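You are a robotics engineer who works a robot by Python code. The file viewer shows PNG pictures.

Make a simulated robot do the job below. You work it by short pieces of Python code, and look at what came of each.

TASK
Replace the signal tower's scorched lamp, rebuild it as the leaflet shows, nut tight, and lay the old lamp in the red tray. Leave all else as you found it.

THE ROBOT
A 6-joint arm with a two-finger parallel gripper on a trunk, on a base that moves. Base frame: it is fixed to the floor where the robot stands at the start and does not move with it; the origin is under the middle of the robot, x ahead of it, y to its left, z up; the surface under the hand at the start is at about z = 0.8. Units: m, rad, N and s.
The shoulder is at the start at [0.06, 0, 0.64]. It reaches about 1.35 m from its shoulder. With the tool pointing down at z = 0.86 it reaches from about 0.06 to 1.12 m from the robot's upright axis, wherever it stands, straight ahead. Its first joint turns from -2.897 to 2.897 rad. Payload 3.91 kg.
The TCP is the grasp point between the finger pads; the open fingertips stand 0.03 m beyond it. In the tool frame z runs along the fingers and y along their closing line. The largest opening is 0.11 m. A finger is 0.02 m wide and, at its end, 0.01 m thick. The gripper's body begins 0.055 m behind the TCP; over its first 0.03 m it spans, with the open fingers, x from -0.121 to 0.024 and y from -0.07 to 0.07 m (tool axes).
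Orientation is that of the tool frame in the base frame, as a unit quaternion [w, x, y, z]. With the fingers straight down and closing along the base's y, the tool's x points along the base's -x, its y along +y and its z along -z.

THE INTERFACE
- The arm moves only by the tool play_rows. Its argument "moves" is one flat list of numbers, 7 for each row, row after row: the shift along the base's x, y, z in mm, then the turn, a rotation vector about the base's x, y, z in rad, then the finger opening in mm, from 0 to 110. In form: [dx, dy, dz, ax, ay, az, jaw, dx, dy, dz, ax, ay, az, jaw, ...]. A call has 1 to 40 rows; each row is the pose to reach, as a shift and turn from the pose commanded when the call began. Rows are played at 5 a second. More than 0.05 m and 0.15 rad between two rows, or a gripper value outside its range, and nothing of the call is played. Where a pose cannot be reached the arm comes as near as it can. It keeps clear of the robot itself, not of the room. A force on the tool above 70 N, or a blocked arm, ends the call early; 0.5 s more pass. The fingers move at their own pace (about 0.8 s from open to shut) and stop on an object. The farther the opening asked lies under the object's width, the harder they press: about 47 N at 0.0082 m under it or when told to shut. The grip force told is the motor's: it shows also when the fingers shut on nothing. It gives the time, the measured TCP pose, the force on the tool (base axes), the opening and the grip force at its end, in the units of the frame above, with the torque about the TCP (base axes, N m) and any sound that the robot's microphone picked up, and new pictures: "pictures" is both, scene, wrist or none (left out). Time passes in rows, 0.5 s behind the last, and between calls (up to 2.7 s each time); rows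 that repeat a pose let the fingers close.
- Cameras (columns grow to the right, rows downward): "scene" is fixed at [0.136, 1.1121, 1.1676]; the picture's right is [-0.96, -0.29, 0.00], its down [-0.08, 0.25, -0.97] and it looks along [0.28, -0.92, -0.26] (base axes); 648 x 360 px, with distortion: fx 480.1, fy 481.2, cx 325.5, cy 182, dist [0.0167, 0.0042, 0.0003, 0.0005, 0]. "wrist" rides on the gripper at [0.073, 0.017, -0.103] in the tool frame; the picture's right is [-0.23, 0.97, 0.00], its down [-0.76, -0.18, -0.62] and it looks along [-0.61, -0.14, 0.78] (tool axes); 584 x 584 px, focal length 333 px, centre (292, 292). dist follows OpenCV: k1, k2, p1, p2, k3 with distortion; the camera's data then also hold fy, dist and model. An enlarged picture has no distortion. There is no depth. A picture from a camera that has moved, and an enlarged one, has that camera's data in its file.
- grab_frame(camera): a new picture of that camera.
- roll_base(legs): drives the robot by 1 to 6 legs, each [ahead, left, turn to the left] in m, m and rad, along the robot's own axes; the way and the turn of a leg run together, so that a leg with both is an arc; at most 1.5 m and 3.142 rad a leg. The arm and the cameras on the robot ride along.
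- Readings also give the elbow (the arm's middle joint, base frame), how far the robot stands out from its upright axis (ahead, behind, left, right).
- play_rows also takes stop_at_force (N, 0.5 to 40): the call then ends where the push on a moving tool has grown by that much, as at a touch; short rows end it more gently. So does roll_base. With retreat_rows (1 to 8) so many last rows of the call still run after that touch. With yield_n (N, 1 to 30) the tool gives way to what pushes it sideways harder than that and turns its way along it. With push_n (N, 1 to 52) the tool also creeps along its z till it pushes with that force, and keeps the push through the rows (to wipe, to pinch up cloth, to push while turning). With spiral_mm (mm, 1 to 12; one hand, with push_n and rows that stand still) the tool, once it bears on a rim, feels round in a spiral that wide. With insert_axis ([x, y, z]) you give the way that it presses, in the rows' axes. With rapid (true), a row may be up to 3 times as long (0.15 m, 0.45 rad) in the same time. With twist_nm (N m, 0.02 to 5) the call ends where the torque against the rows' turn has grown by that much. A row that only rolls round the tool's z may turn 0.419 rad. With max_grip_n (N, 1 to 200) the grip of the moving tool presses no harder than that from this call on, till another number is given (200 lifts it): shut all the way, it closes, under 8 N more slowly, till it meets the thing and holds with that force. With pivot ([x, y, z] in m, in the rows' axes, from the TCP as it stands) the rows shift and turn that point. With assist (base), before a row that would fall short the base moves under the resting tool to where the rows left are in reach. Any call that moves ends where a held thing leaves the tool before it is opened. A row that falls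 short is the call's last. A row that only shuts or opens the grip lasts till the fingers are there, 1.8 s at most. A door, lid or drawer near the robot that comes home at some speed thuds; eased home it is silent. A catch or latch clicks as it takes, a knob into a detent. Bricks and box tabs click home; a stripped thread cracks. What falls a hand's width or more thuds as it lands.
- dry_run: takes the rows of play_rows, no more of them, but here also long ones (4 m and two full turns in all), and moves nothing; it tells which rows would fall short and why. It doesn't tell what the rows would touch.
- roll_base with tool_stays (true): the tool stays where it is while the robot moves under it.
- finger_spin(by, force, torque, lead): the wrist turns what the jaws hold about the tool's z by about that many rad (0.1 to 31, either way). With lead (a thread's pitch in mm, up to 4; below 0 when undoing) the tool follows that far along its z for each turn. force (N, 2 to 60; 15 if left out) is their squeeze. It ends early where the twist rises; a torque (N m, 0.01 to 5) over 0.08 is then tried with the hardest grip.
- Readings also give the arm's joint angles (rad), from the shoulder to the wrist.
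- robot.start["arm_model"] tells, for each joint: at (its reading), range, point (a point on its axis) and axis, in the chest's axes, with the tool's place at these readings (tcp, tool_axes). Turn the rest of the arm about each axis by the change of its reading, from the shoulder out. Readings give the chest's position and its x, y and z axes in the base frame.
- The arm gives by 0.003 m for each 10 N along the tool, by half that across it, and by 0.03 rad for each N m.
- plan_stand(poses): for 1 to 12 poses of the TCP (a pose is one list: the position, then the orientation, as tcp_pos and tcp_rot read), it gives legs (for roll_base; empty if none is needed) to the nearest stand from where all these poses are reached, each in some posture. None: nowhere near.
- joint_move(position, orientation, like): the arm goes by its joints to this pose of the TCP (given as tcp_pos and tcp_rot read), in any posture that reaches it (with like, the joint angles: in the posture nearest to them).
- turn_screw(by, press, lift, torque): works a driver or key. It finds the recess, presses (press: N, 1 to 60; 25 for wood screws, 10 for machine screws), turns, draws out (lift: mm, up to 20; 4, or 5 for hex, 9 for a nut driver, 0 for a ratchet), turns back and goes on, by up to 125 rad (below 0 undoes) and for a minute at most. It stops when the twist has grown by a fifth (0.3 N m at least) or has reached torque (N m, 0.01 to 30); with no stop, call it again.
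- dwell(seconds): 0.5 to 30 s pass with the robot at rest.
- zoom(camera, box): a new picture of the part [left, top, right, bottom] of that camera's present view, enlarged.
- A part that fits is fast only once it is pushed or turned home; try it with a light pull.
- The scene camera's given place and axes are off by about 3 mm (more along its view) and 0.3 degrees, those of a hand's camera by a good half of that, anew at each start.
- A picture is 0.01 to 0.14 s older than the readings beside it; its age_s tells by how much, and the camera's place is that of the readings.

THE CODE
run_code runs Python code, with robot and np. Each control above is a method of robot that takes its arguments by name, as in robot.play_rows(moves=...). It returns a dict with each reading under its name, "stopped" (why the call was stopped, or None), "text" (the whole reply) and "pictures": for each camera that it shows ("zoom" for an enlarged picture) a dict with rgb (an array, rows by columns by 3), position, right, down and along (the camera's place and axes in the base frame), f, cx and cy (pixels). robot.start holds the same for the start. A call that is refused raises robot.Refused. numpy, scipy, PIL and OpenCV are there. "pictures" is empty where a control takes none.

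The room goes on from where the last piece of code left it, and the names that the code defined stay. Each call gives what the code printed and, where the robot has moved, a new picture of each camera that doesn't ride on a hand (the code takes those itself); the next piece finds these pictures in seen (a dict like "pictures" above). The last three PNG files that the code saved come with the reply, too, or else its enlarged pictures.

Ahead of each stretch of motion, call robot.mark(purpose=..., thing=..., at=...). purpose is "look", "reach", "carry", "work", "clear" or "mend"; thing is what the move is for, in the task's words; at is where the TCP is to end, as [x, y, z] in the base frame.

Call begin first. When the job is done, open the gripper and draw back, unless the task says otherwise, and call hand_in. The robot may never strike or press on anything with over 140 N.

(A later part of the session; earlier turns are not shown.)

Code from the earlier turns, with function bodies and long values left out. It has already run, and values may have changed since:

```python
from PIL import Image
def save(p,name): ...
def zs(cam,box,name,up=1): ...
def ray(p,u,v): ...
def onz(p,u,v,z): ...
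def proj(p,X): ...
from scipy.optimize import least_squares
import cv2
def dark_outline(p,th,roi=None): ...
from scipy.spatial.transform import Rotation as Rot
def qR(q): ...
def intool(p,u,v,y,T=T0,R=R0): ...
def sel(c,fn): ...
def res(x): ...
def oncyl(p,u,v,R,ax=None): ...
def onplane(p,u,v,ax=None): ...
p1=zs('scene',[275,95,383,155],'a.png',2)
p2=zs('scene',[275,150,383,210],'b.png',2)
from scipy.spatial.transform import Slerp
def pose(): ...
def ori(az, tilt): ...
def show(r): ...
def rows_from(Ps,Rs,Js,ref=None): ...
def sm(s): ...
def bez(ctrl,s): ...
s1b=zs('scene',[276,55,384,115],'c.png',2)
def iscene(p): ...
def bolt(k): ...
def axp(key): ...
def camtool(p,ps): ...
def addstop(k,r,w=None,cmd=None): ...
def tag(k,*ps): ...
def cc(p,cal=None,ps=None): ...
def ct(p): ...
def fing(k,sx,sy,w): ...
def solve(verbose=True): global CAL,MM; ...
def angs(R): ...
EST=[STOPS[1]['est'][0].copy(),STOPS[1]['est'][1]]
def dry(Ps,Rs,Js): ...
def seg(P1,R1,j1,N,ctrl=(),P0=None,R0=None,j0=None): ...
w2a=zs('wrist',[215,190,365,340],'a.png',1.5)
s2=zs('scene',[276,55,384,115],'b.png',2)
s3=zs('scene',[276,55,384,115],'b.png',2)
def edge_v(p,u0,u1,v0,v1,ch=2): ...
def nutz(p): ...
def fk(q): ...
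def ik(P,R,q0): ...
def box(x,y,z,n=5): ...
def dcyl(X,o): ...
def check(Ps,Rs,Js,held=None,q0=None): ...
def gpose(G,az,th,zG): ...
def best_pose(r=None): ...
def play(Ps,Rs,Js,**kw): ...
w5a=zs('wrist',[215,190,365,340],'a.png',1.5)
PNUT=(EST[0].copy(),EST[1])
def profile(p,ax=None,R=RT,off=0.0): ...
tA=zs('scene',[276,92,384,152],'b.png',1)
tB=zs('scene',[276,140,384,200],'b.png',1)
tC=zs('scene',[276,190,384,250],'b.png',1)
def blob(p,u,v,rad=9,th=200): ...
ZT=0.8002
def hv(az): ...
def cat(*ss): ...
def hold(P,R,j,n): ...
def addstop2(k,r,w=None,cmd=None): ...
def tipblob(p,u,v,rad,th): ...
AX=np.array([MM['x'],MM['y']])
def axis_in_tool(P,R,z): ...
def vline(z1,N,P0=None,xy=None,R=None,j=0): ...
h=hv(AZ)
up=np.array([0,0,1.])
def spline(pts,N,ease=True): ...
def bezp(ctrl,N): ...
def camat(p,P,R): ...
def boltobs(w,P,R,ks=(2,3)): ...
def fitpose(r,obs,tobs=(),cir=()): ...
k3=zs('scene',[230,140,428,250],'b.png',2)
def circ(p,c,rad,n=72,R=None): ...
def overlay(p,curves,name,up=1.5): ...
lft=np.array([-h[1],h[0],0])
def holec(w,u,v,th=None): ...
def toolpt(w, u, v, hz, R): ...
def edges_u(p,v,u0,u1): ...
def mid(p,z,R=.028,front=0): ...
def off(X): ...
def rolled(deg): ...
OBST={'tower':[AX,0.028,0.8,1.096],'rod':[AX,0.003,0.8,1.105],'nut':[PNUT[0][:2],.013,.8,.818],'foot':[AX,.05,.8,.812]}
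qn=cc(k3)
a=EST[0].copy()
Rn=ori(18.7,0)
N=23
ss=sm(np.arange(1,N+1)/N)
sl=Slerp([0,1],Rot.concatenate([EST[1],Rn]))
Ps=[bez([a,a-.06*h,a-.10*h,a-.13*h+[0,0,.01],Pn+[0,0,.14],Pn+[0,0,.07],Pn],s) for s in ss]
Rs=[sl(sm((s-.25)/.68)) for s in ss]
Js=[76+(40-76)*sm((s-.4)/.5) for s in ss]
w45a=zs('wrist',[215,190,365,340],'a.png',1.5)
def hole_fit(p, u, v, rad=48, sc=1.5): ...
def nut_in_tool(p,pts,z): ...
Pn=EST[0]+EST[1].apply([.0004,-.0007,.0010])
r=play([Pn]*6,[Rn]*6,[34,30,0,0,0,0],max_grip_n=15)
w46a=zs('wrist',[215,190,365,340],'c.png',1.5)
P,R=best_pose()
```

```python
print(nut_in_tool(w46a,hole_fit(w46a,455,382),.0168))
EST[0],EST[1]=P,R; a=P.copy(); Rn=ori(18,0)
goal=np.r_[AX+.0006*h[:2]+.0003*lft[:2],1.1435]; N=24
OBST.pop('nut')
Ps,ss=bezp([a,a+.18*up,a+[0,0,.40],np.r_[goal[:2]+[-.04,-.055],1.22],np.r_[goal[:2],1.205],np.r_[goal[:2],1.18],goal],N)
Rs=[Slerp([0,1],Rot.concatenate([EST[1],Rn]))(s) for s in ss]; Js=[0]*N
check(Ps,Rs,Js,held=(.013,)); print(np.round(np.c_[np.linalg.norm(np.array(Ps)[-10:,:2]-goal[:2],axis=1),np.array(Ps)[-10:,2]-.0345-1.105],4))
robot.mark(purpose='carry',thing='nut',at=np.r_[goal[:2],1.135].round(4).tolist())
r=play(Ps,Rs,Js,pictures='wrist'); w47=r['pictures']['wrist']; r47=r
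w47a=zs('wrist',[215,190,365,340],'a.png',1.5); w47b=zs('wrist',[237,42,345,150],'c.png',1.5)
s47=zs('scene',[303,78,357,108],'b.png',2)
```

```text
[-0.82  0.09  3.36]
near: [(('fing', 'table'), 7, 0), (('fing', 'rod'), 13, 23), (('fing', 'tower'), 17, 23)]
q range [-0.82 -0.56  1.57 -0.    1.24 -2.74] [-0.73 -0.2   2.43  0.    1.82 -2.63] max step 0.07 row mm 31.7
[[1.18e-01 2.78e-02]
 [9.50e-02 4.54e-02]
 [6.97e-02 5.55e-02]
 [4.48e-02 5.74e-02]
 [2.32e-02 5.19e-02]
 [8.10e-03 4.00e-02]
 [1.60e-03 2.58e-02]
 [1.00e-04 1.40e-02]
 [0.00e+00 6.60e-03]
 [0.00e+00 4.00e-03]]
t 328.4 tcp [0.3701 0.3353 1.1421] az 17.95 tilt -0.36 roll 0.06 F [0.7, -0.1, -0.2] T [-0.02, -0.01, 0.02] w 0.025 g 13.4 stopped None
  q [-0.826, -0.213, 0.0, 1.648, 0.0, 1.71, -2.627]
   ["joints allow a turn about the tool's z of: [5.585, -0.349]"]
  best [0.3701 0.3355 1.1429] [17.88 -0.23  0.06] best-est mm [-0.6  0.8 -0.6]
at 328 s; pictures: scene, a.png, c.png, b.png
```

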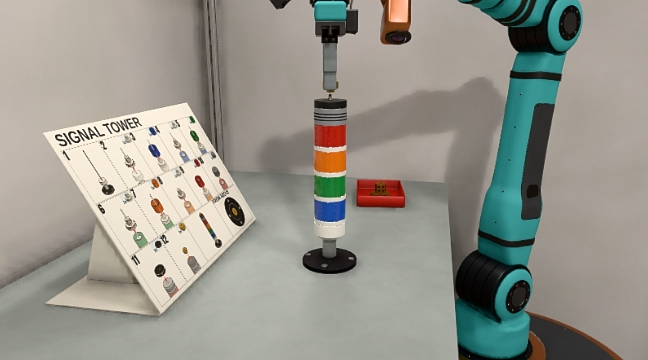

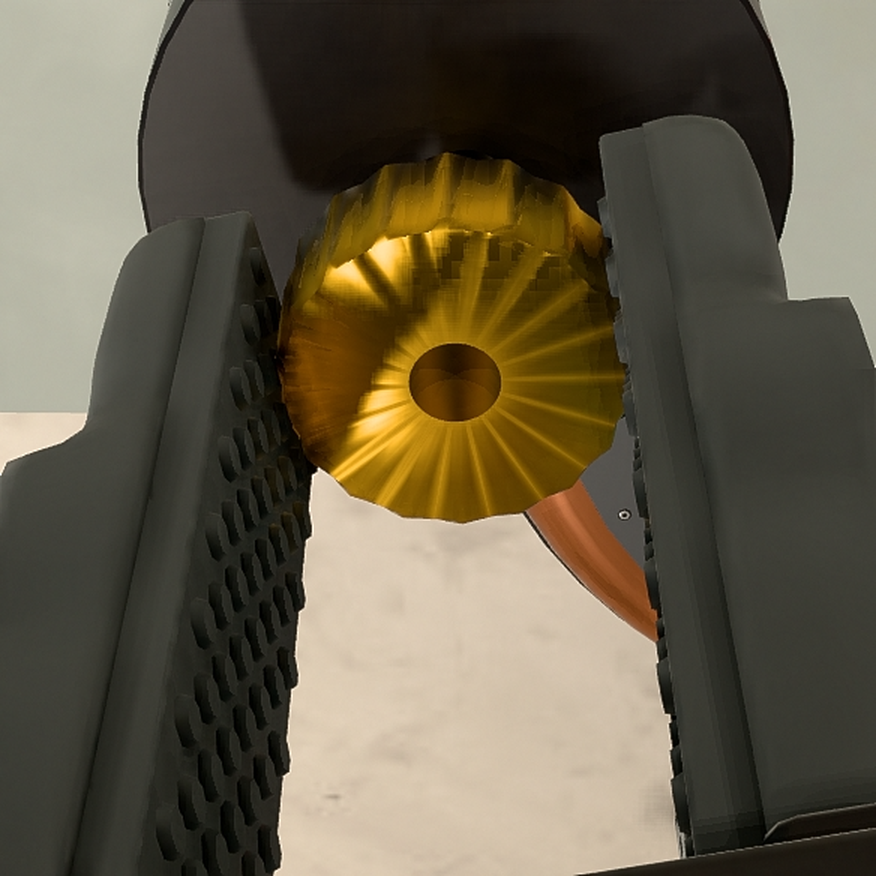

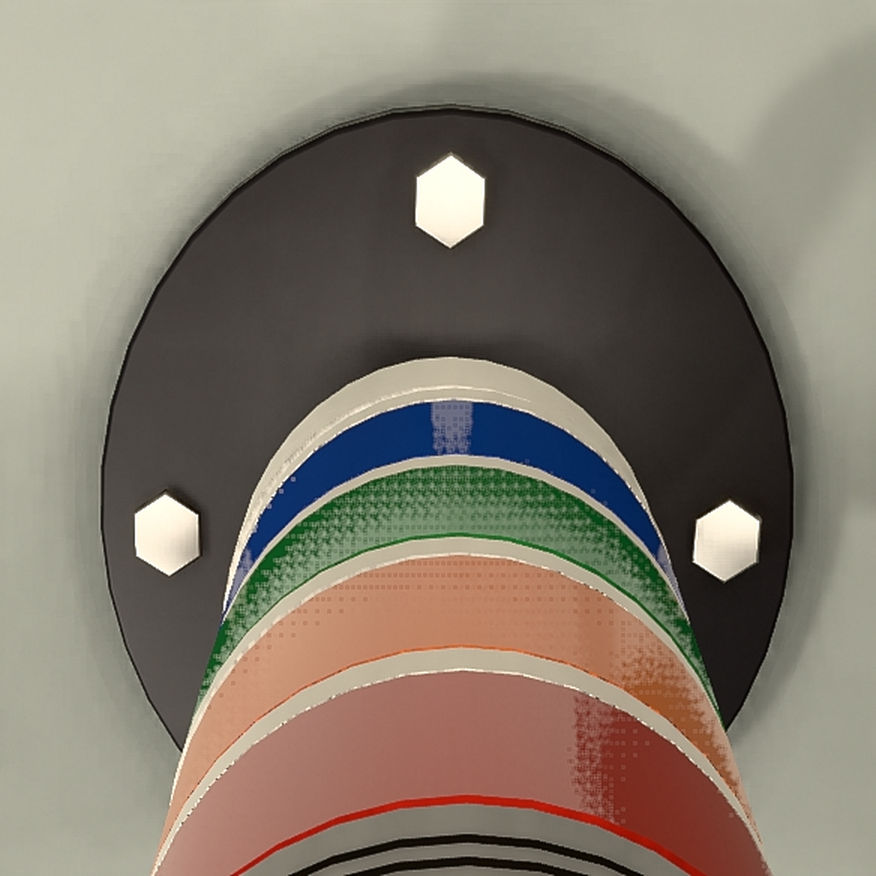

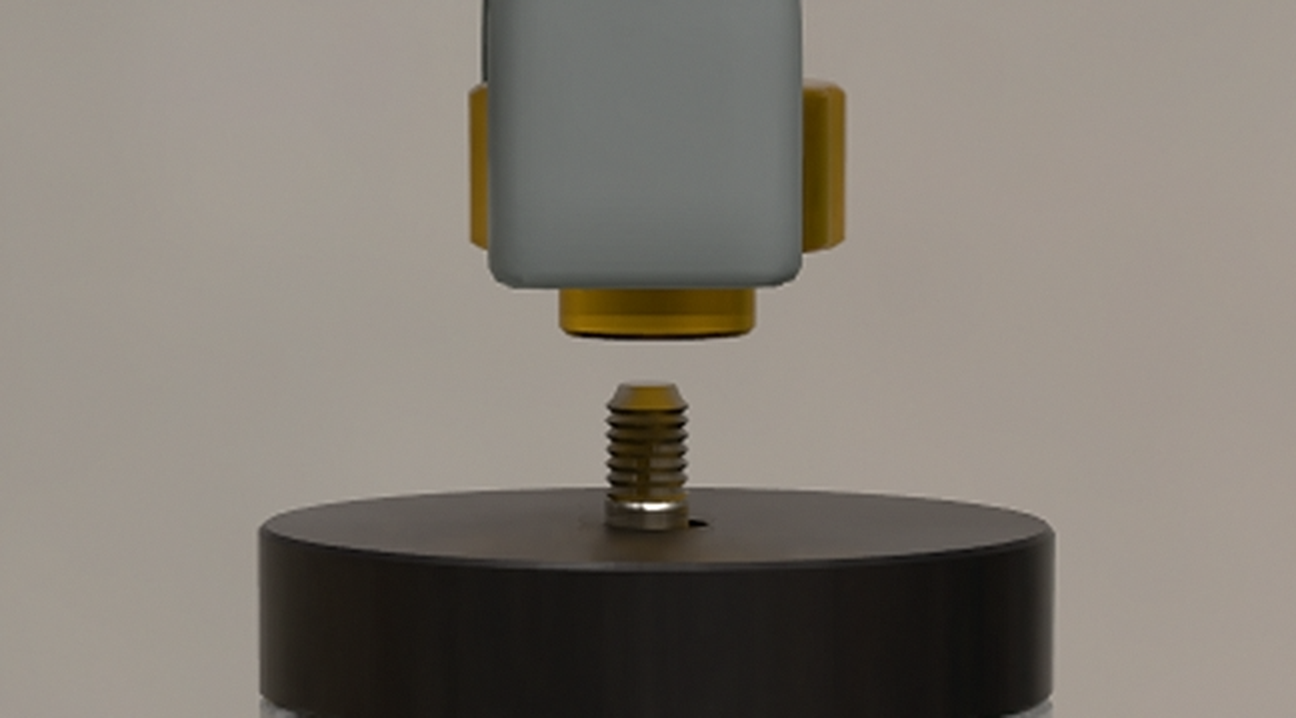

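```python
P,R=fitpose(r,[(w47b,450.5/1.5,200.5/1.5,bolt(0)(MM),1.),(w47b,167/1.5,534/1.5,bolt(1)(MM),1.),(w47b,727/1.5,541/1.5,bolt(3)(MM),1.)])
o=off(P+R.apply([-.0008,.0001,.034])); print(o,angs(R))
P0=EST[0].copy(); d=.0007*h-o[1]/1000*lft
dz=[.0003,.001,.002,.003,.0045,.006,.0075,.009,.0105,.012]
r=play([P0+d*min(1,(i+1)/2)-z*up for i,z in enumerate(dz)],[Rn]*len(dz),[0]*len(dz),stop_at_force=4,pictures='wrist'); r48=r
s48=zs('scene',[303,78,357,108],'b.png',2)
```

```text
fit [ 0.33 -0.49 -0.08 -0.42 -0.31  0.15] [-0.   0.1  0.2  0.2  0.1 -0.5]
[-0.51  0.58] [17.89 -0.22  0.09]
t 330.2 tcp [0.3707 0.3338 1.1393] az 17.95 tilt -0.24 roll 0.08 F [-1.4, 1.2, -0.5] T [0.02, 0.01, -0.01] w 0.025 g 12.8 stopped stopped in row 6: the force on the tool changed by as much as was asked; the commanded pose now lies on the row's line, as far along as the tool got
  q [-0.826, -0.216, 0.0, 1.658, 0.0, 1.703, -2.628]
   ["joints allow a turn about the tool's z of: [5.585, -0.349]", "stopped in row 6: the force on the tool changed by as much as was asked; the commanded pose now lies on the row's line, as far along as the tool got"]
  best [0.3698 0.3346 1.1392] [17.92 -0.19  0.07] best-est mm [0. 0. 0.]
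at 330 s; pictures: scene, b.png
```

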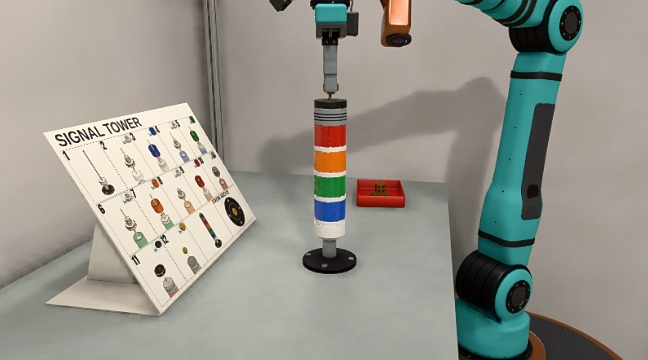

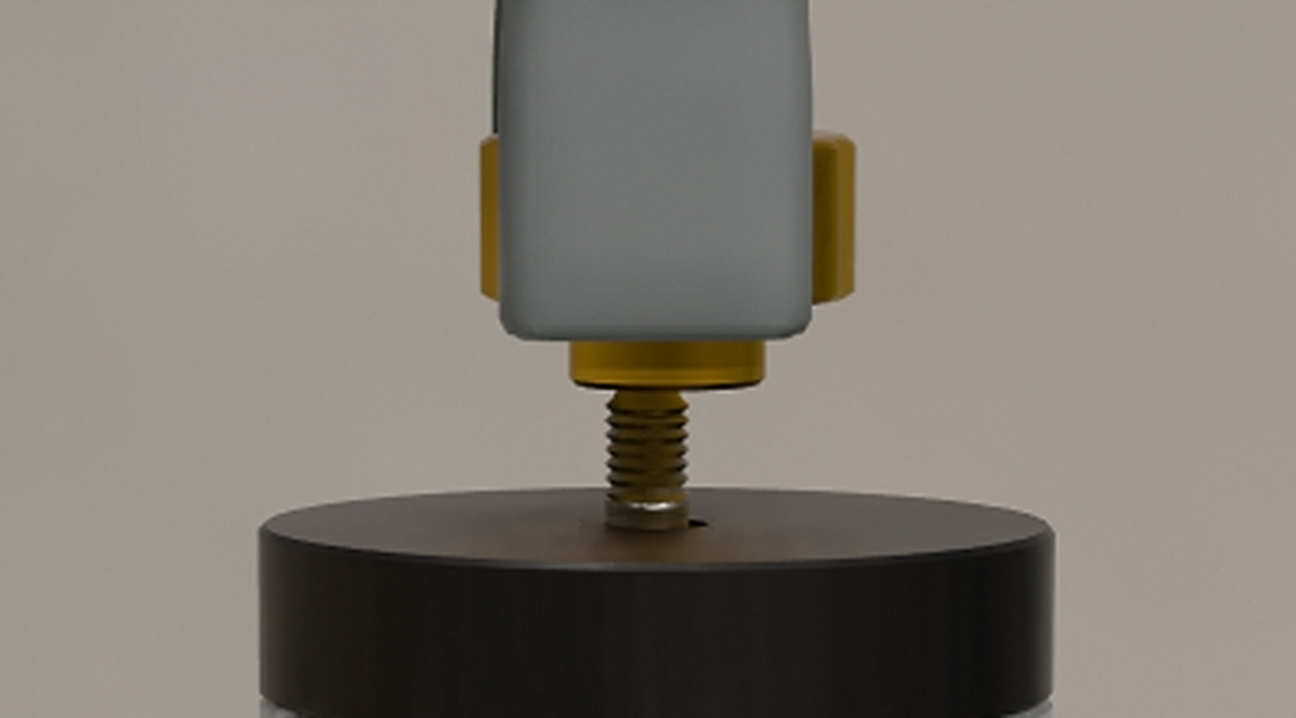

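```python
robot.mark(purpose='mend',thing='nut',at=np.r_[goal[:2],1.135].round(4).tolist())
P0=EST[0].copy(); R_=EST[1]
r=play([P0+.0008*up,P0+.001*up+.0006*h,P0+.001*up+.0009*h],[R_]*3,[0]*3,pictures='wrist'); r49=r
s49=zs('scene',[303,78,357,108],'b.png',2)
w49b=zs('wrist',[237,42,345,150],'c.png',1.5)
def nutoff(r,wb):
    P,R=fitpose(r,boltobs(wb,*best_pose(r),ks=(0,1,3))); return off(P+R.apply([-.0008,.0001,.034])),angs(R)
print(nutoff(r,w49b))
```

```text
t 331.2 tcp [0.371  0.334  1.1403] az 17.95 tilt -0.36 roll 0.06 F [-0.3, 0.0, -0.6] T [0.04, -0.01, 0.02] w 0.025 g 13.3 stopped None
  q [-0.824, -0.215, 0.0, 1.655, 0.0, 1.705, -2.628]
   ["joints allow a turn about the tool's z of: [5.585, -0.349]"]
  best [0.3705 0.3343 1.1403] [17.84 -0.23  0.06] best-est mm [-0.1 -0.5  0.1]
fit [ 0.53  0.01 -0.08  0.   -0.48  0.01] [-0.4 -0.3  0.3 -0.2  0.1  0. ]
(array([-0.09, -0.18]), array([17.84, -0.2 ,  0.07]))
at 331 s; pictures: scene, b.png, c.png
```

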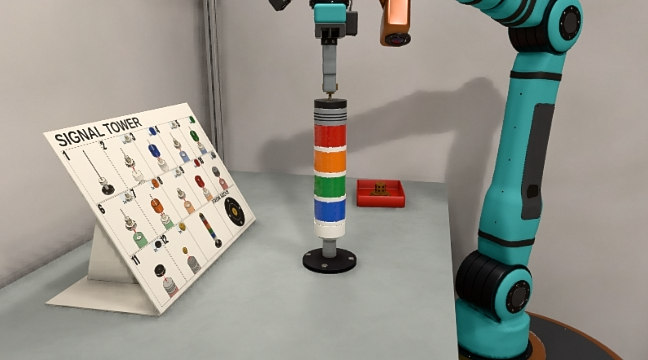

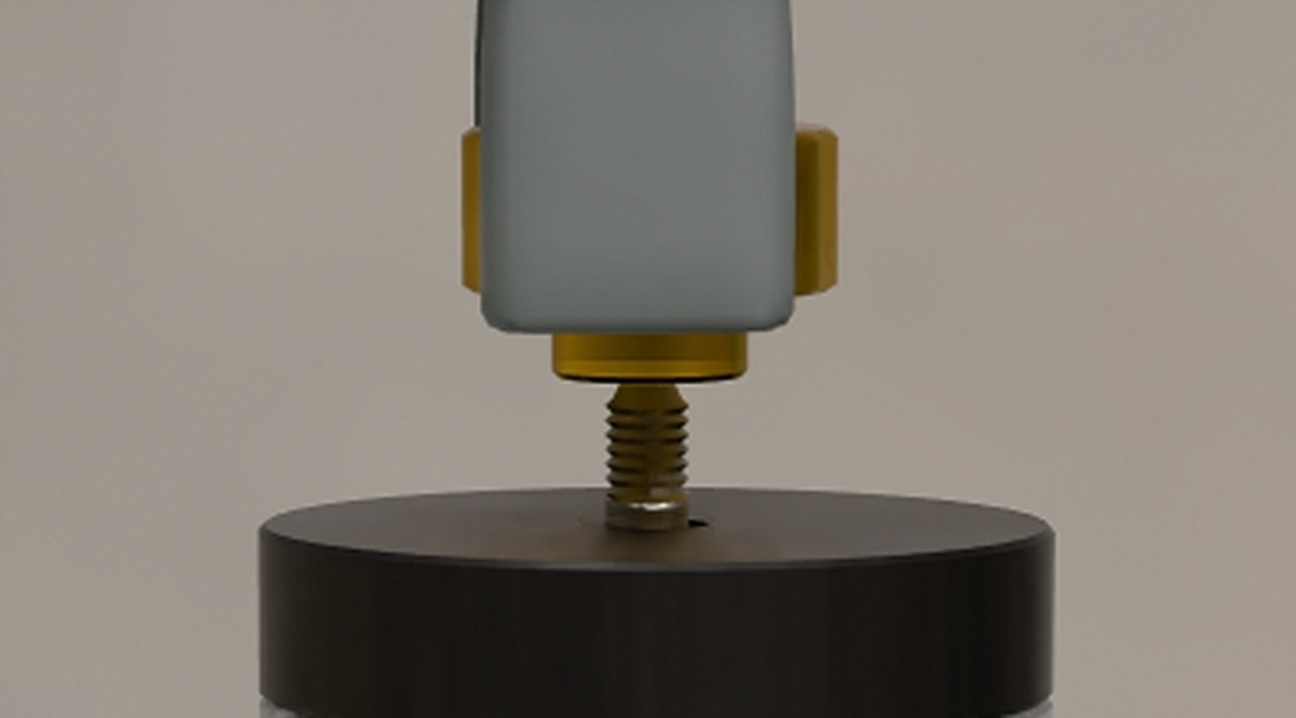

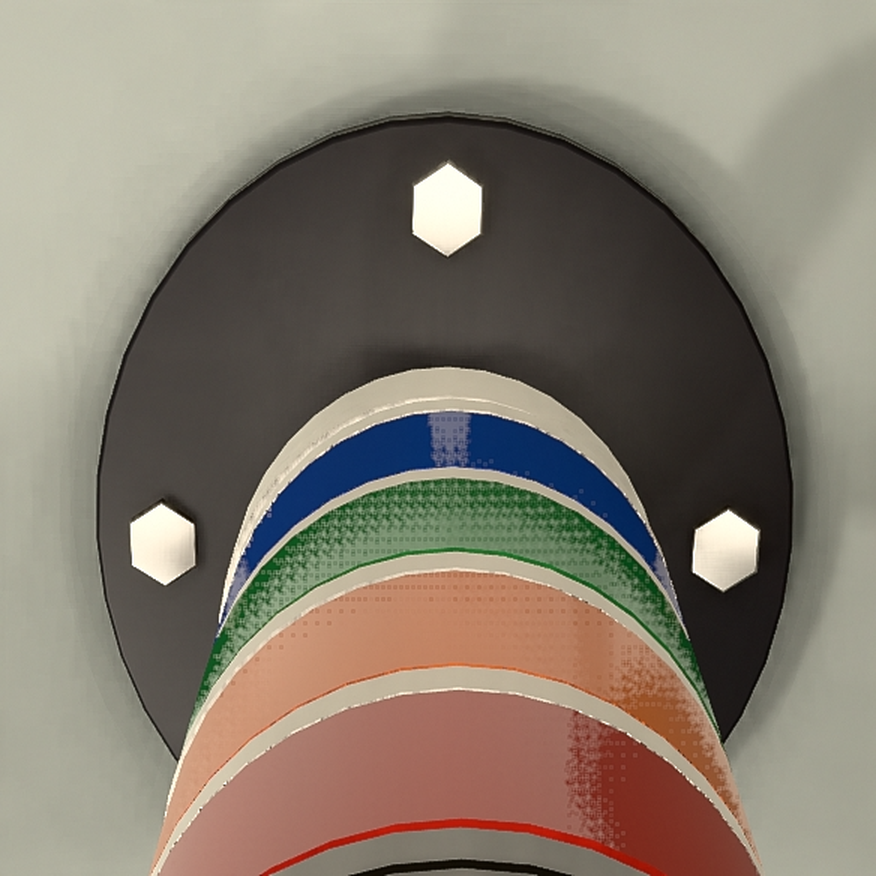

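```python
robot.mark(purpose='carry',thing='nut',at=np.r_[goal[:2],1.134].round(4).tolist())
P0=EST[0].copy(); d=.0004*h+.0002*lft
dz=[.0005,.001,.0017,.0025,.0033,.0041,.005,.006,.007,.008,.009]
r=play([P0+d*min(1,(i+1)/3)-z*up for i,z in enumerate(dz)],[R_]*len(dz),[0]*len(dz),stop_at_force=5,pictures='wrist'); r50=r
s50=zs('scene',[303,78,357,108],'b.png',2)
w50b=zs('wrist',[237,42,345,150],'c.png',1.5); print(nutoff(r,w50b))
```

```text
t 333.7 tcp [0.3706 0.3344 1.1351] az 17.95 tilt -0.36 roll 0.06 F [-1.7, 1.6, 0.3] T [0.03, 0.02, 0.04] w 0.025 g 13.8 stopped stopped in row 10: the force on the tool changed by as much as was asked; the commanded pose now lies on the row's line, as far along as the tool got
  q [-0.822, -0.216, 0.0, 1.667, 0.0, 1.695, -2.63]
   ["joints allow a turn about the tool's z of: [5.585, -0.349]", "stopped in row 10: the force on the tool changed by as much as was asked; the commanded pose now lies on the row's line, as far along as the tool got"]
  best [0.3712 0.3342 1.1345] [17.84 -0.26  0.08] best-est mm [0. 0. 0.]
fit [ 0.22  0.18 -0.01  0.16 -0.19  0.05] [-0.4 -0.3  0.2  0.1  0.1  0.1]
(array([ 0.21, -0.23]), array([17.84, -0.25,  0.08]))
at 334 s; pictures: scene, b.png, c.png
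```

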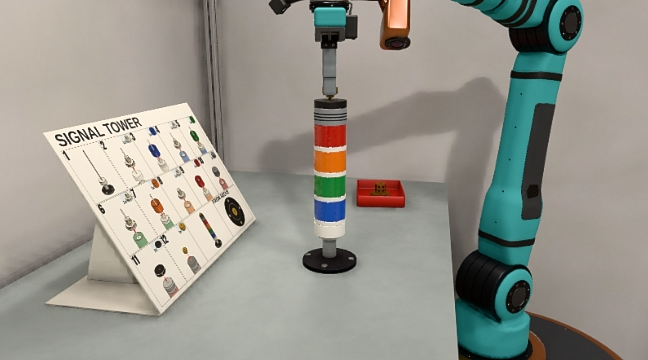

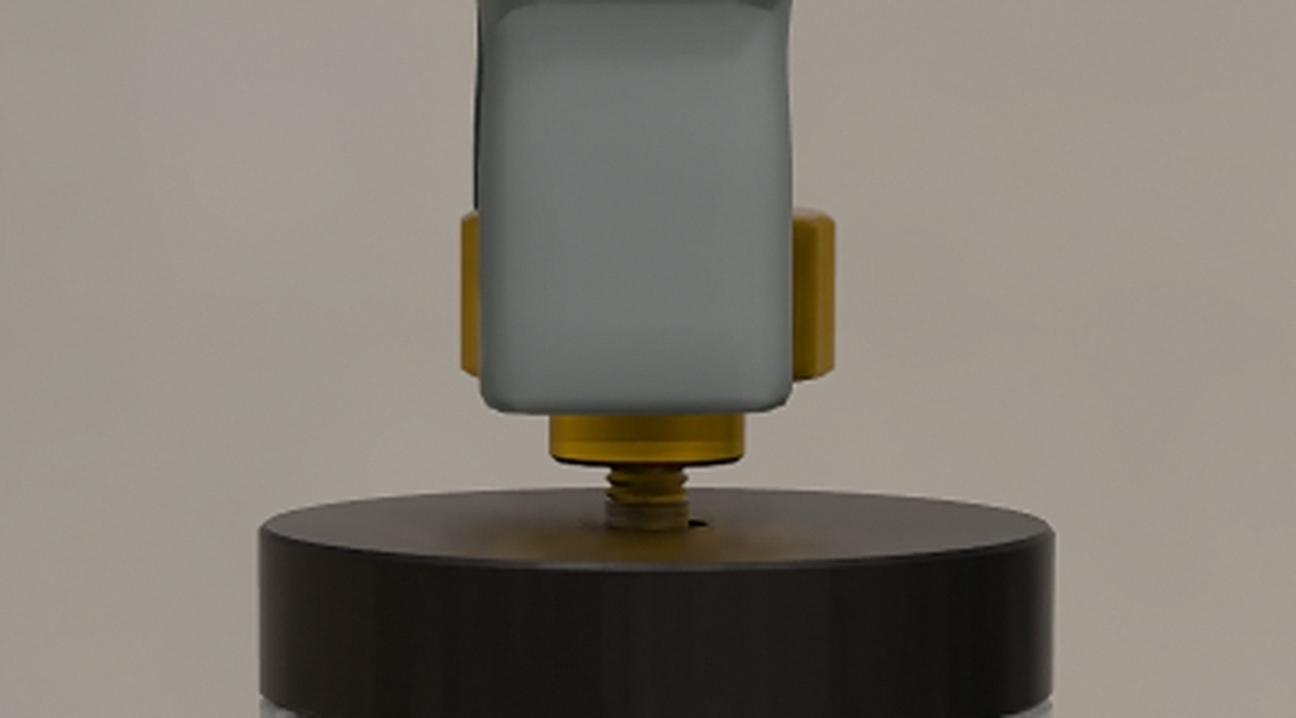

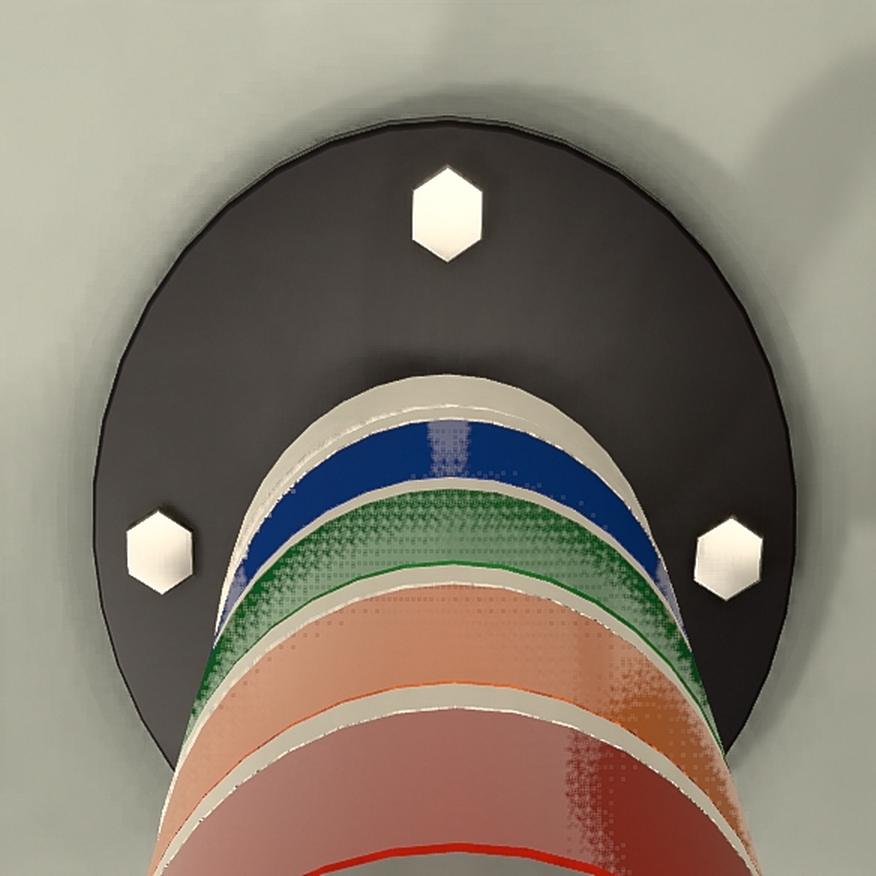

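```python
robot.mark(purpose='work',thing='nut',at=[*AX.round(4).tolist(),1.130])
N=24; ang=5.3*np.interp(np.arange(1,N+1),[0,1,2,N-2,N-1,N],[0,.012,.04,.96,.988,1])
zt_=EST[1].apply([0,0,1.])
mv=[]
for t in ang: mv+=[0,0,0,*(zt_*t),0]
try:
    r=robot.play_rows(moves=[float(x) for x in mv],pivot=(-.0008*h).tolist(),push_n=4,twist_nm=0.25,pictures='wrist'); show(r)
except robot.Refused as e: print('refused',e)
s51=zs('scene',[303,78,357,108],'b.png',2)
```

```text
t 338.9 tcp [0.3696 0.3352 1.1332] az 74.06 tilt 0.39 roll -0.14 F [-1.5, 2.8, 3.3] T [0.04, 0.0, 0.02] w 0.025 g 12.8 stopped None
  q [-0.824, -0.22, 0.0, 1.672, 0.005, 1.684, 2.674]
   ["joints allow a turn about the tool's z of: [0.349, -5.585]"]
at 339 s; pictures: scene, b.png
```

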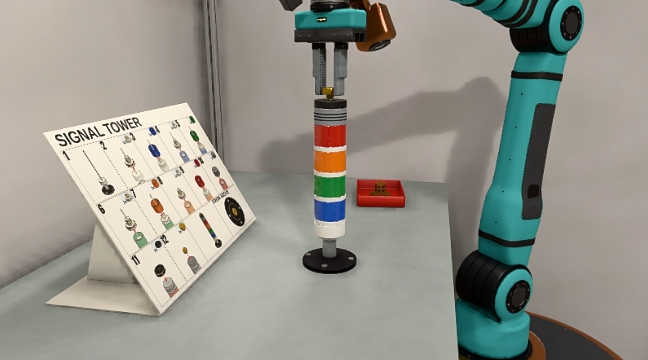

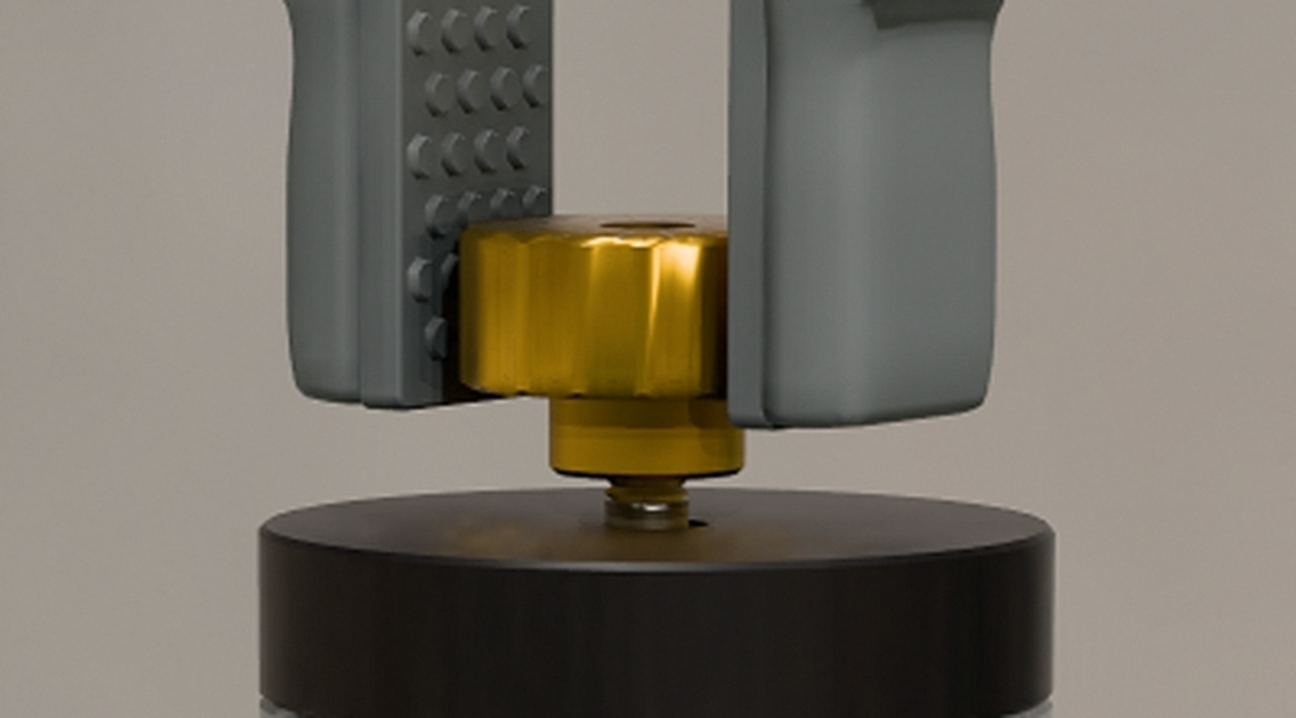

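```python
def ramp(N): return np.interp(np.arange(1,N+1),[0,1,2,N-2,N-1,N],[0,.025,.08,.92,.975,1])
def stroke(shift,back=5.4,fwd=5.4,grip=15,twist=.15,Nb=17,Nf=18):
    s=list(np.array(shift)*1000); mv=[0,0,0,0,0,0,36]+s+[0,0,0,36]
    for t in back*ramp(Nb): mv+=s+[0,0,t,36]
    mv+=s+[0,0,back,0]
    for t in fwd*ramp(Nf): mv+=s+[0,0,back-t,0]
    return show(robot.play_rows(moves=[float(x) for x in mv],max_grip_n=grip,twist_nm=twist))
def nutgap():
    p=robot.zoom(camera='scene',box=[276,55,384,115])['pictures']['zoom']; return p
r=stroke([-.00045,-.00035,.0005],back=5.4,fwd=5.4)
s52=zs('scene',[303,78,357,108],'b.png',2)
```

```text
t 349.3 tcp [0.3705 0.3339 1.1313] az 73.90 tilt -0.16 roll 0.02 F [-0.5, -3.7, -0.8] T [-0.02, -0.02, 0.02] w 0.0243 g 12.7 stopped None
  q [-0.827, -0.22, 0.0, 1.676, -0.002, 1.686, 2.679]
   ["joints allow a turn about the tool's z of: [0.349, -5.585]"]
at 349 s; pictures: scene, b.png
```

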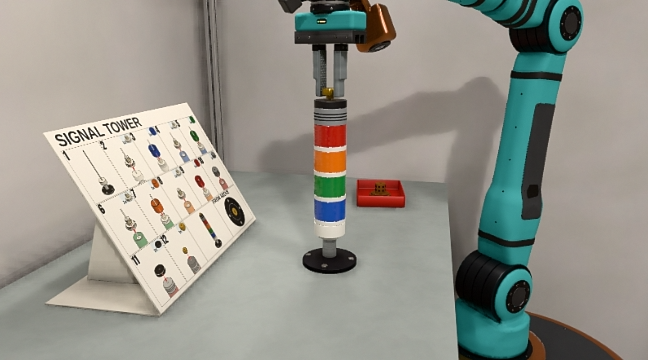

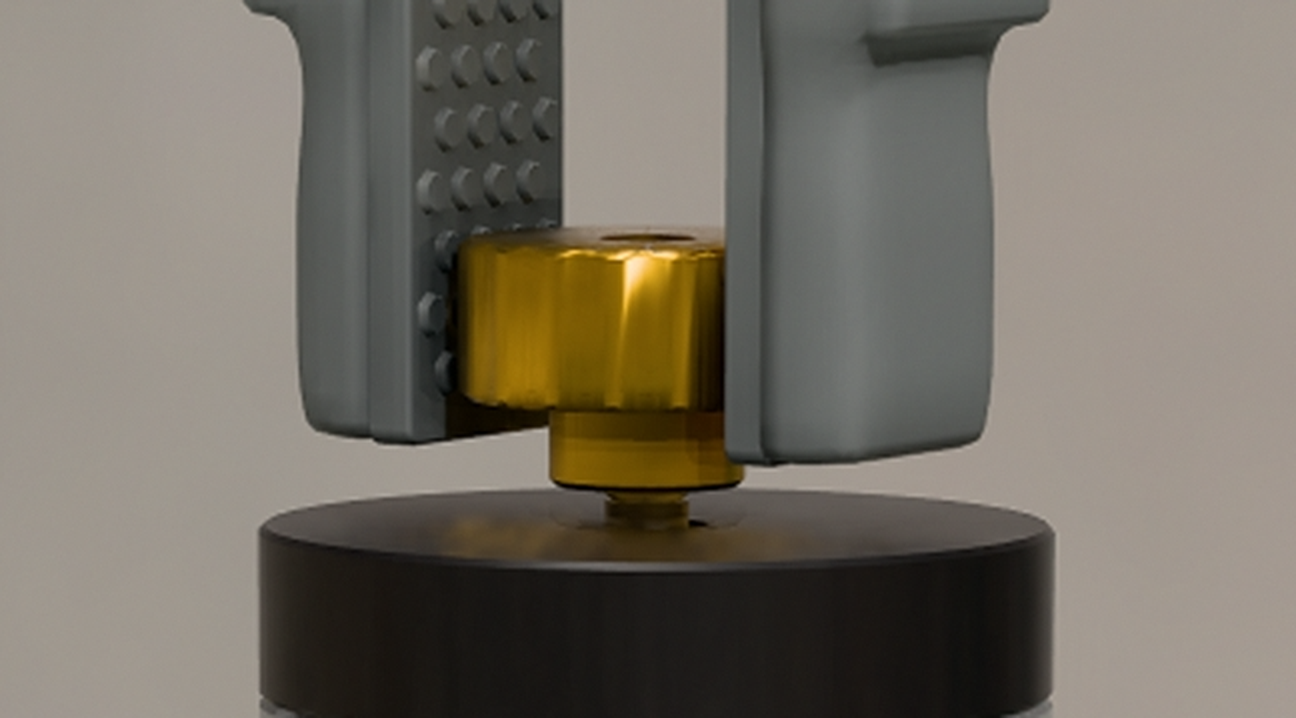

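```python
for sh in ([0,-.00025,-.0003],[0,0,-.0005],[0,0,-.0005]):
    r=stroke(sh)
    if r['stopped']: break
s53=zs('scene',[303,78,357,108],'b.png',2)
```

```text
t 358.8 tcp [0.3705 0.3335 1.1315] az 74.06 tilt -0.11 roll -0.23 F [-1.2, -1.7, -0.1] T [-0.01, -0.06, 0.0] w 0.0253 g 12.5 stopped None
  q [-0.826, -0.22, 0.0, 1.676, 0.002, 1.686, 2.676]
   ["joints allow a turn about the tool's z of: [0.349, -5.585]"]
t 368.3 tcp [0.3707 0.3342 1.1313] az 73.90 tilt 0.14 roll -0.18 F [2.4, 1.5, -0.1] T [0.02, -0.01, 0.05] w 0.0243 g 12.9 stopped None
  q [-0.824, -0.222, 0.0, 1.677, 0.003, 1.682, 2.677]
   ["joints allow a turn about the tool's z of: [0.349, -5.585]"]
t 377.9 tcp [0.3694 0.3339 1.1306] az 73.99 tilt 0.07 roll -0.09 F [1.2, -4.0, -0.5] T [-0.1, 0.01, 0.03] w 0.0251 g 12.7 stopped None
  q [-0.827, -0.222, 0.0, 1.679, 0.0, 1.684, 2.677]
   ["joints allow a turn about the tool's z of: [0.349, -5.585]"]
at 378 s; pictures: scene, b.png
```

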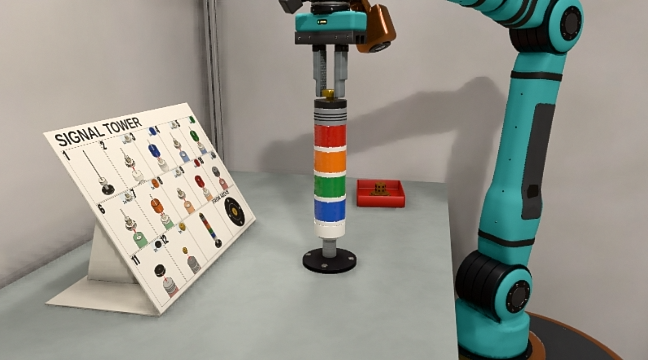

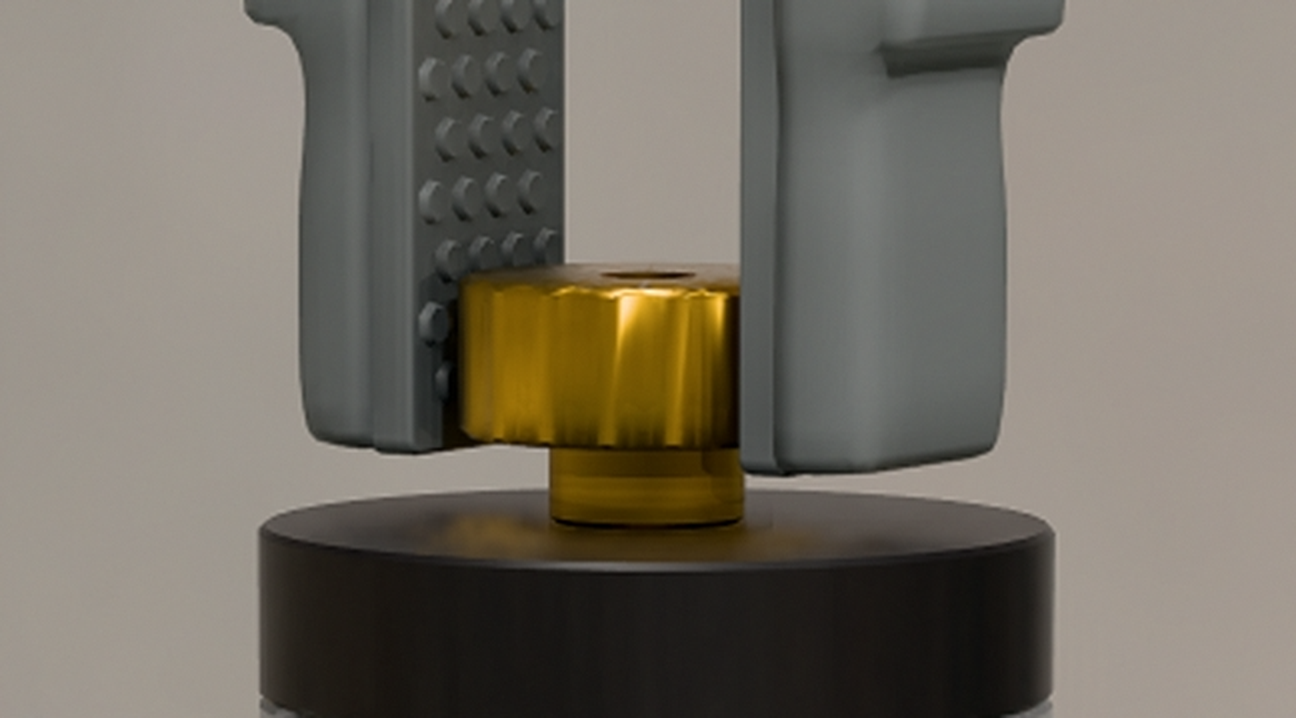

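```python
def nut_h(p):
    g=p['rgb'].astype(float); y=(g[...,0]-g[...,2])/(g.sum(2)+30)  # brass-ness
    out=[]
    for u0,u1,v0,v1 in ((283,297,236,256),):
        pr=y[v0:v1,u0:u1].mean(1); hi,lo=pr[:3].mean(),pr[-3:].mean(); out.append(v0+((pr-lo)/(hi-lo)).clip(0,1).sum())
    b=g[196:214,318:330].mean((1,2)); 
    gg=g[196:214,318:330].mean(2).mean(1); w=np.clip(np.median(gg[:4])-gg,0,None)
    return out,np.round(gg)
p=nutgap(); s53b=p
for q_ in (s1b,s2,s3,p): print(nut_h(q_), edge_v(q_,281,292,225,256))
im=np.hstack([cv2.resize(q_['rgb'][190:285,270:380],None,fx=5,fy=5,interpolation=cv2.INTER_CUBIC) for q_ in (s2,p)]); Image.fromarray(im).save('a.png')
```

```text
([np.float64(246.8585045334869)], array([152., 152., 153., 153., 154., 151., 133., 152.,  65.,  41., 121.,
        90., 146., 204., 182., 136., 145., 140.])) 247.1777493606138
([np.float64(246.50922449122442)], array([153., 152., 152., 152., 154., 150., 129., 148.,  63.,  39., 114.,
        80., 116., 191., 174., 132., 141., 138.])) 247.1787330316742
([np.float64(244.5840823805452)], array([153., 152., 154., 147., 138., 137.,  61.,  40., 101.,  82., 140.,
       199., 182., 184., 180., 178., 171., 160.])) 245.02194543297745
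([np.float64(247.89511259571134)], array([152., 152., 152., 152., 152., 155., 148., 134., 144.,  53.,  43.,
       101.,  83., 141., 215., 167., 137., 136.])) 248.38693743139407
at 378 s; pictures: a.png
```

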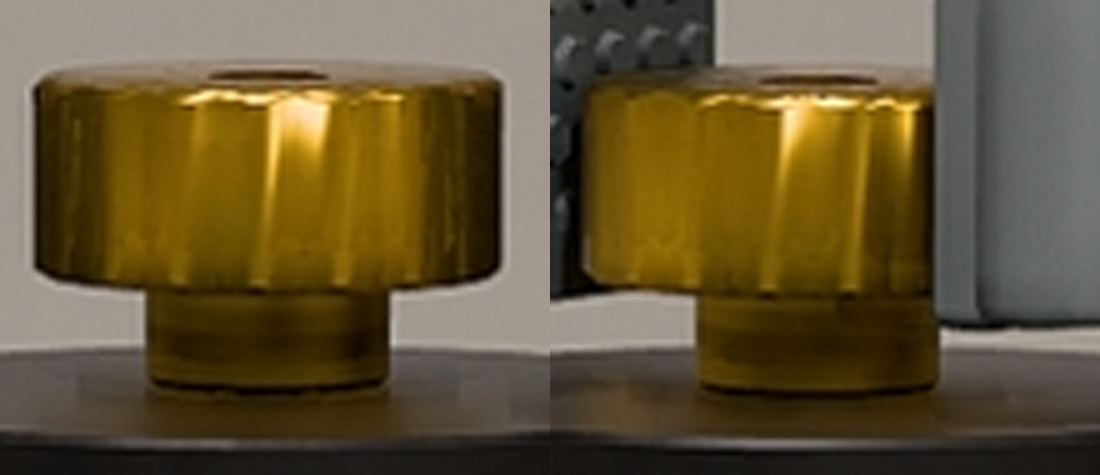

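```python
back=5.2; mv=[0,0,0,0,0,0,36]
for t in back*ramp(16): mv+=[0,0,0,0,0,t,36]
mv+=[0,0,0,0,0,back,0]
r=show(robot.play_rows(moves=[float(x) for x in mv],max_grip_n=28))
mv=[]
for t in np.arange(1,41)*.1: mv+=[0,0,0,0,0,-t,0]
r=show(robot.play_rows(moves=[float(x) for x in mv],twist_nm=.2))
s54=zs('scene',[303,78,357,108],'b.png',2)
```

```text
t 383.2 tcp [0.3693 0.3344 1.1308] az 12.29 tilt 0.01 roll -0.11 F [0.2, -1.4, 0.7] T [-0.05, 0.03, 0.03] w 0.0243 g 24.7 stopped None
  q [-0.824, -0.222, 0.0, 1.676, 0.002, 1.684, -2.532]
   ["joints allow a turn about the tool's z of: [5.411, -0.349]"]
t 386.1 tcp [0.3691 0.3349 1.1307] az -49.44 tilt 0.05 roll 0.10 F [-2.8, -1.8, 0.1] T [-0.03, 0.03, 0.02] w 0.0242 g 25.6 stopped stopped in row 13: the torque grew by the amount asked; the commanded pose is now the measured one
  q [-0.826, -0.22, 0.0, 1.674, 0.002, 1.686, -1.454]
   ["joints allow a turn about the tool's z of: [4.363, -1.396]", 'stopped in row 13: the torque grew by the amount asked; the commanded pose is now the measured one']
at 386 s; pictures: scene, b.png
```

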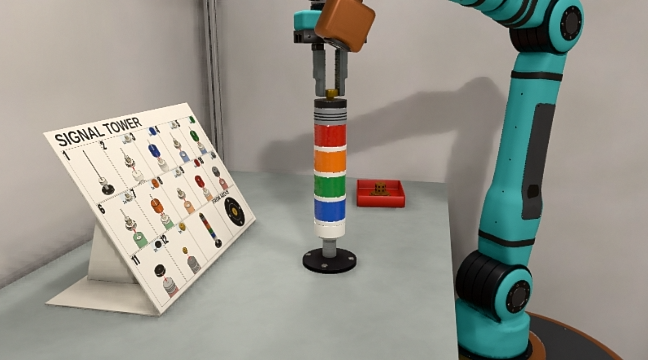

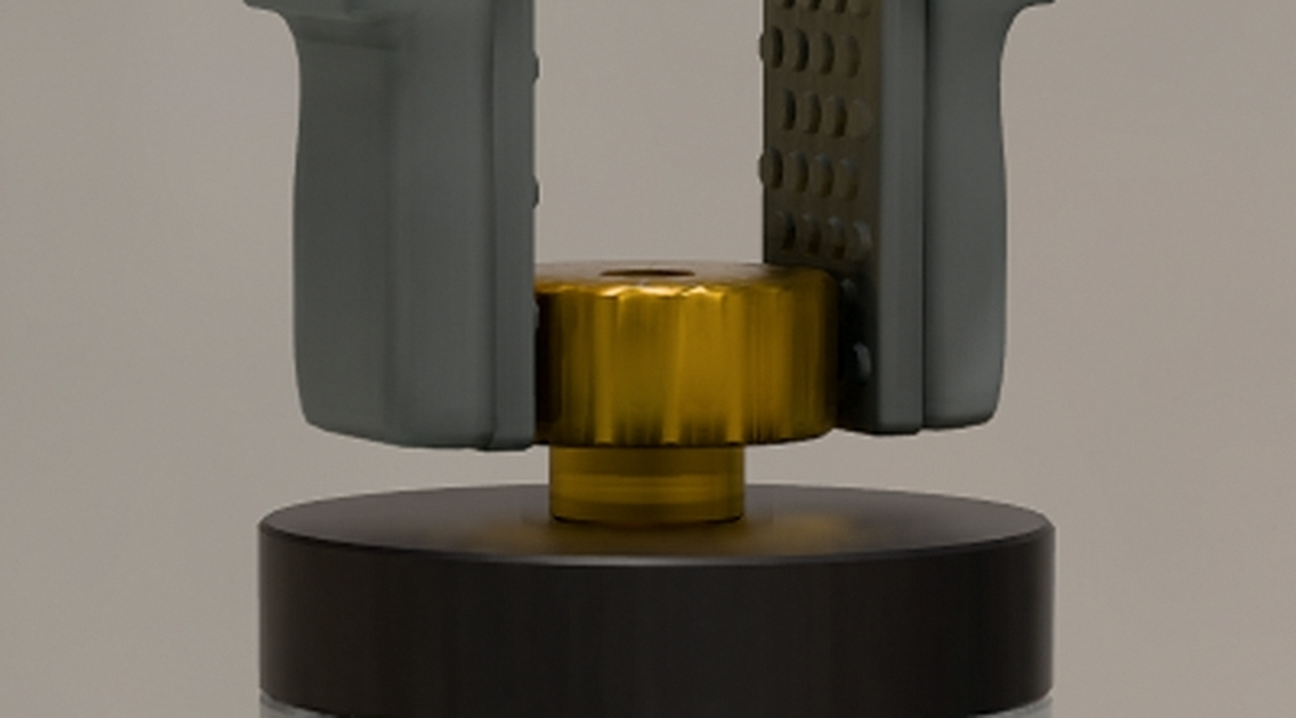

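```python
mv=[0,0,0,0,0,0,0]*2
for t in np.arange(1,39)*.012: mv+=[0,0,0,0,0,-t,0]
r=show(robot.play_rows(moves=[float(x) for x in mv],twist_nm=.45,max_grip_n=45))
s55=zs('scene',[303,78,357,108],'b.png',2)
```

```text
t 387.6 tcp [0.3692 0.3347 1.1307] az -49.39 tilt -0.10 roll 0.05 F [-2.6, 0.3, -0.1] T [0.01, 0.11, 0.11] w 0.0239 g 45.2 stopped stopped in row 5: the torque grew by the amount asked; the commanded pose is now the measured one
  q [-0.824, -0.22, 0.0, 1.676, 0.003, 1.686, -1.457]
   ["joints allow a turn about the tool's z of: [4.363, -1.396]", 'stopped in row 5: the torque grew by the amount asked; the commanded pose is now the measured one']
at 388 s; pictures: scene, b.png
```

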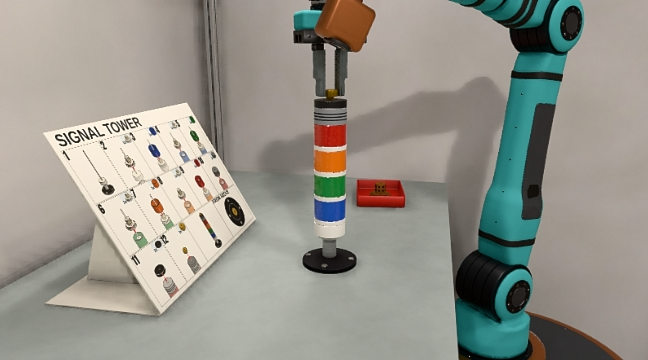

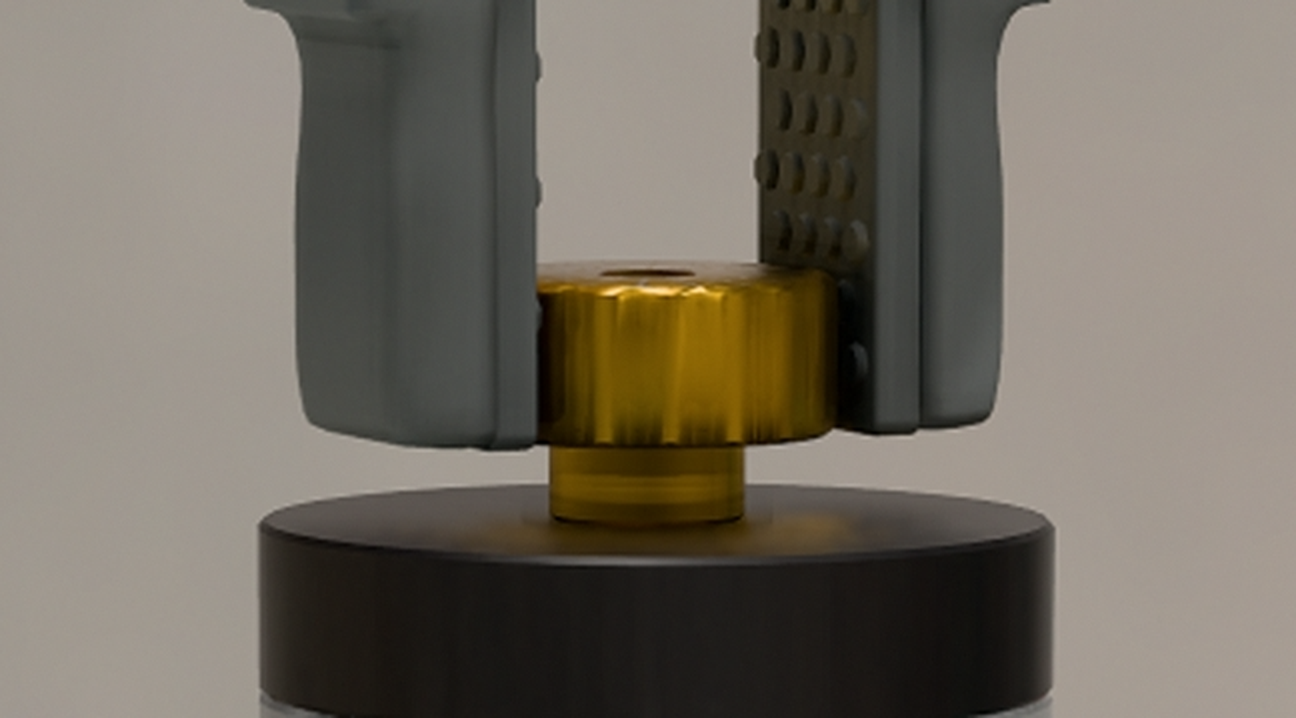

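```python
now=[]
for box_,old in (([276,92,384,152],tA),([276,140,384,200],tB),([276,190,384,250],tC)):
    p=robot.zoom(camera='scene',box=box_)['pictures']['zoom']; now.append(p); print(profile(p,off=-.01),'\n was',profile(old,off=-.01))
print('first, nut on:',profile(s1b,off=-.01),profile(p1,off=.022),profile(p2,off=-.01)); p=nutgap(); print('now',profile(p,off=-.01),edge_v(p,340,360,225,256),edge_v(s2,352,366,225,256))
Image.fromarray(np.vstack([np.hstack([o['rgb'][:,180:470],n['rgb'][:,180:470]]) for o,n in zip((tA,tB,tC),now)])).save('a.png')
im=np.hstack([cv2.resize(q_['rgb'][190:330,215:435],None,fx=3,fy=3,interpolation=cv2.INTER_CUBIC) for q_ in (s2,p)]); Image.fromarray(im).save('b.png')
```

```text
[1.0122 1.0199 1.056  1.0636 1.0656 1.0686 1.0705 1.0735 1.0755 1.0836
 1.095  1.1001 1.1025] 
 was [1.0193 1.0557 1.0631 1.065  1.0681 1.07   1.073  1.0751 1.0831 1.0944
 1.0998]
[0.9322 0.9683 0.976  1.0122 1.0199] 
 was [0.9317 0.9678 0.9754 1.0116 1.0193]
[0.858  0.8801 0.8884 0.9243 0.9321] 
 was [0.858  0.8801 0.8884 0.924  0.9316]
first, nut on: [1.075  1.0832 1.095  1.0999 1.1031 1.114 ] [1.0117 1.0194 1.0556 1.0631 1.0651 1.0681 1.0701 1.0731 1.075  1.083 ] [0.9239 0.9317 0.9678 0.9754 1.0114]
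now [1.0755 1.0837 1.0951 1.1002 1.1025] 248.4531506849315 247.3334987593052
at 388 s; pictures: a.png, b.png
```

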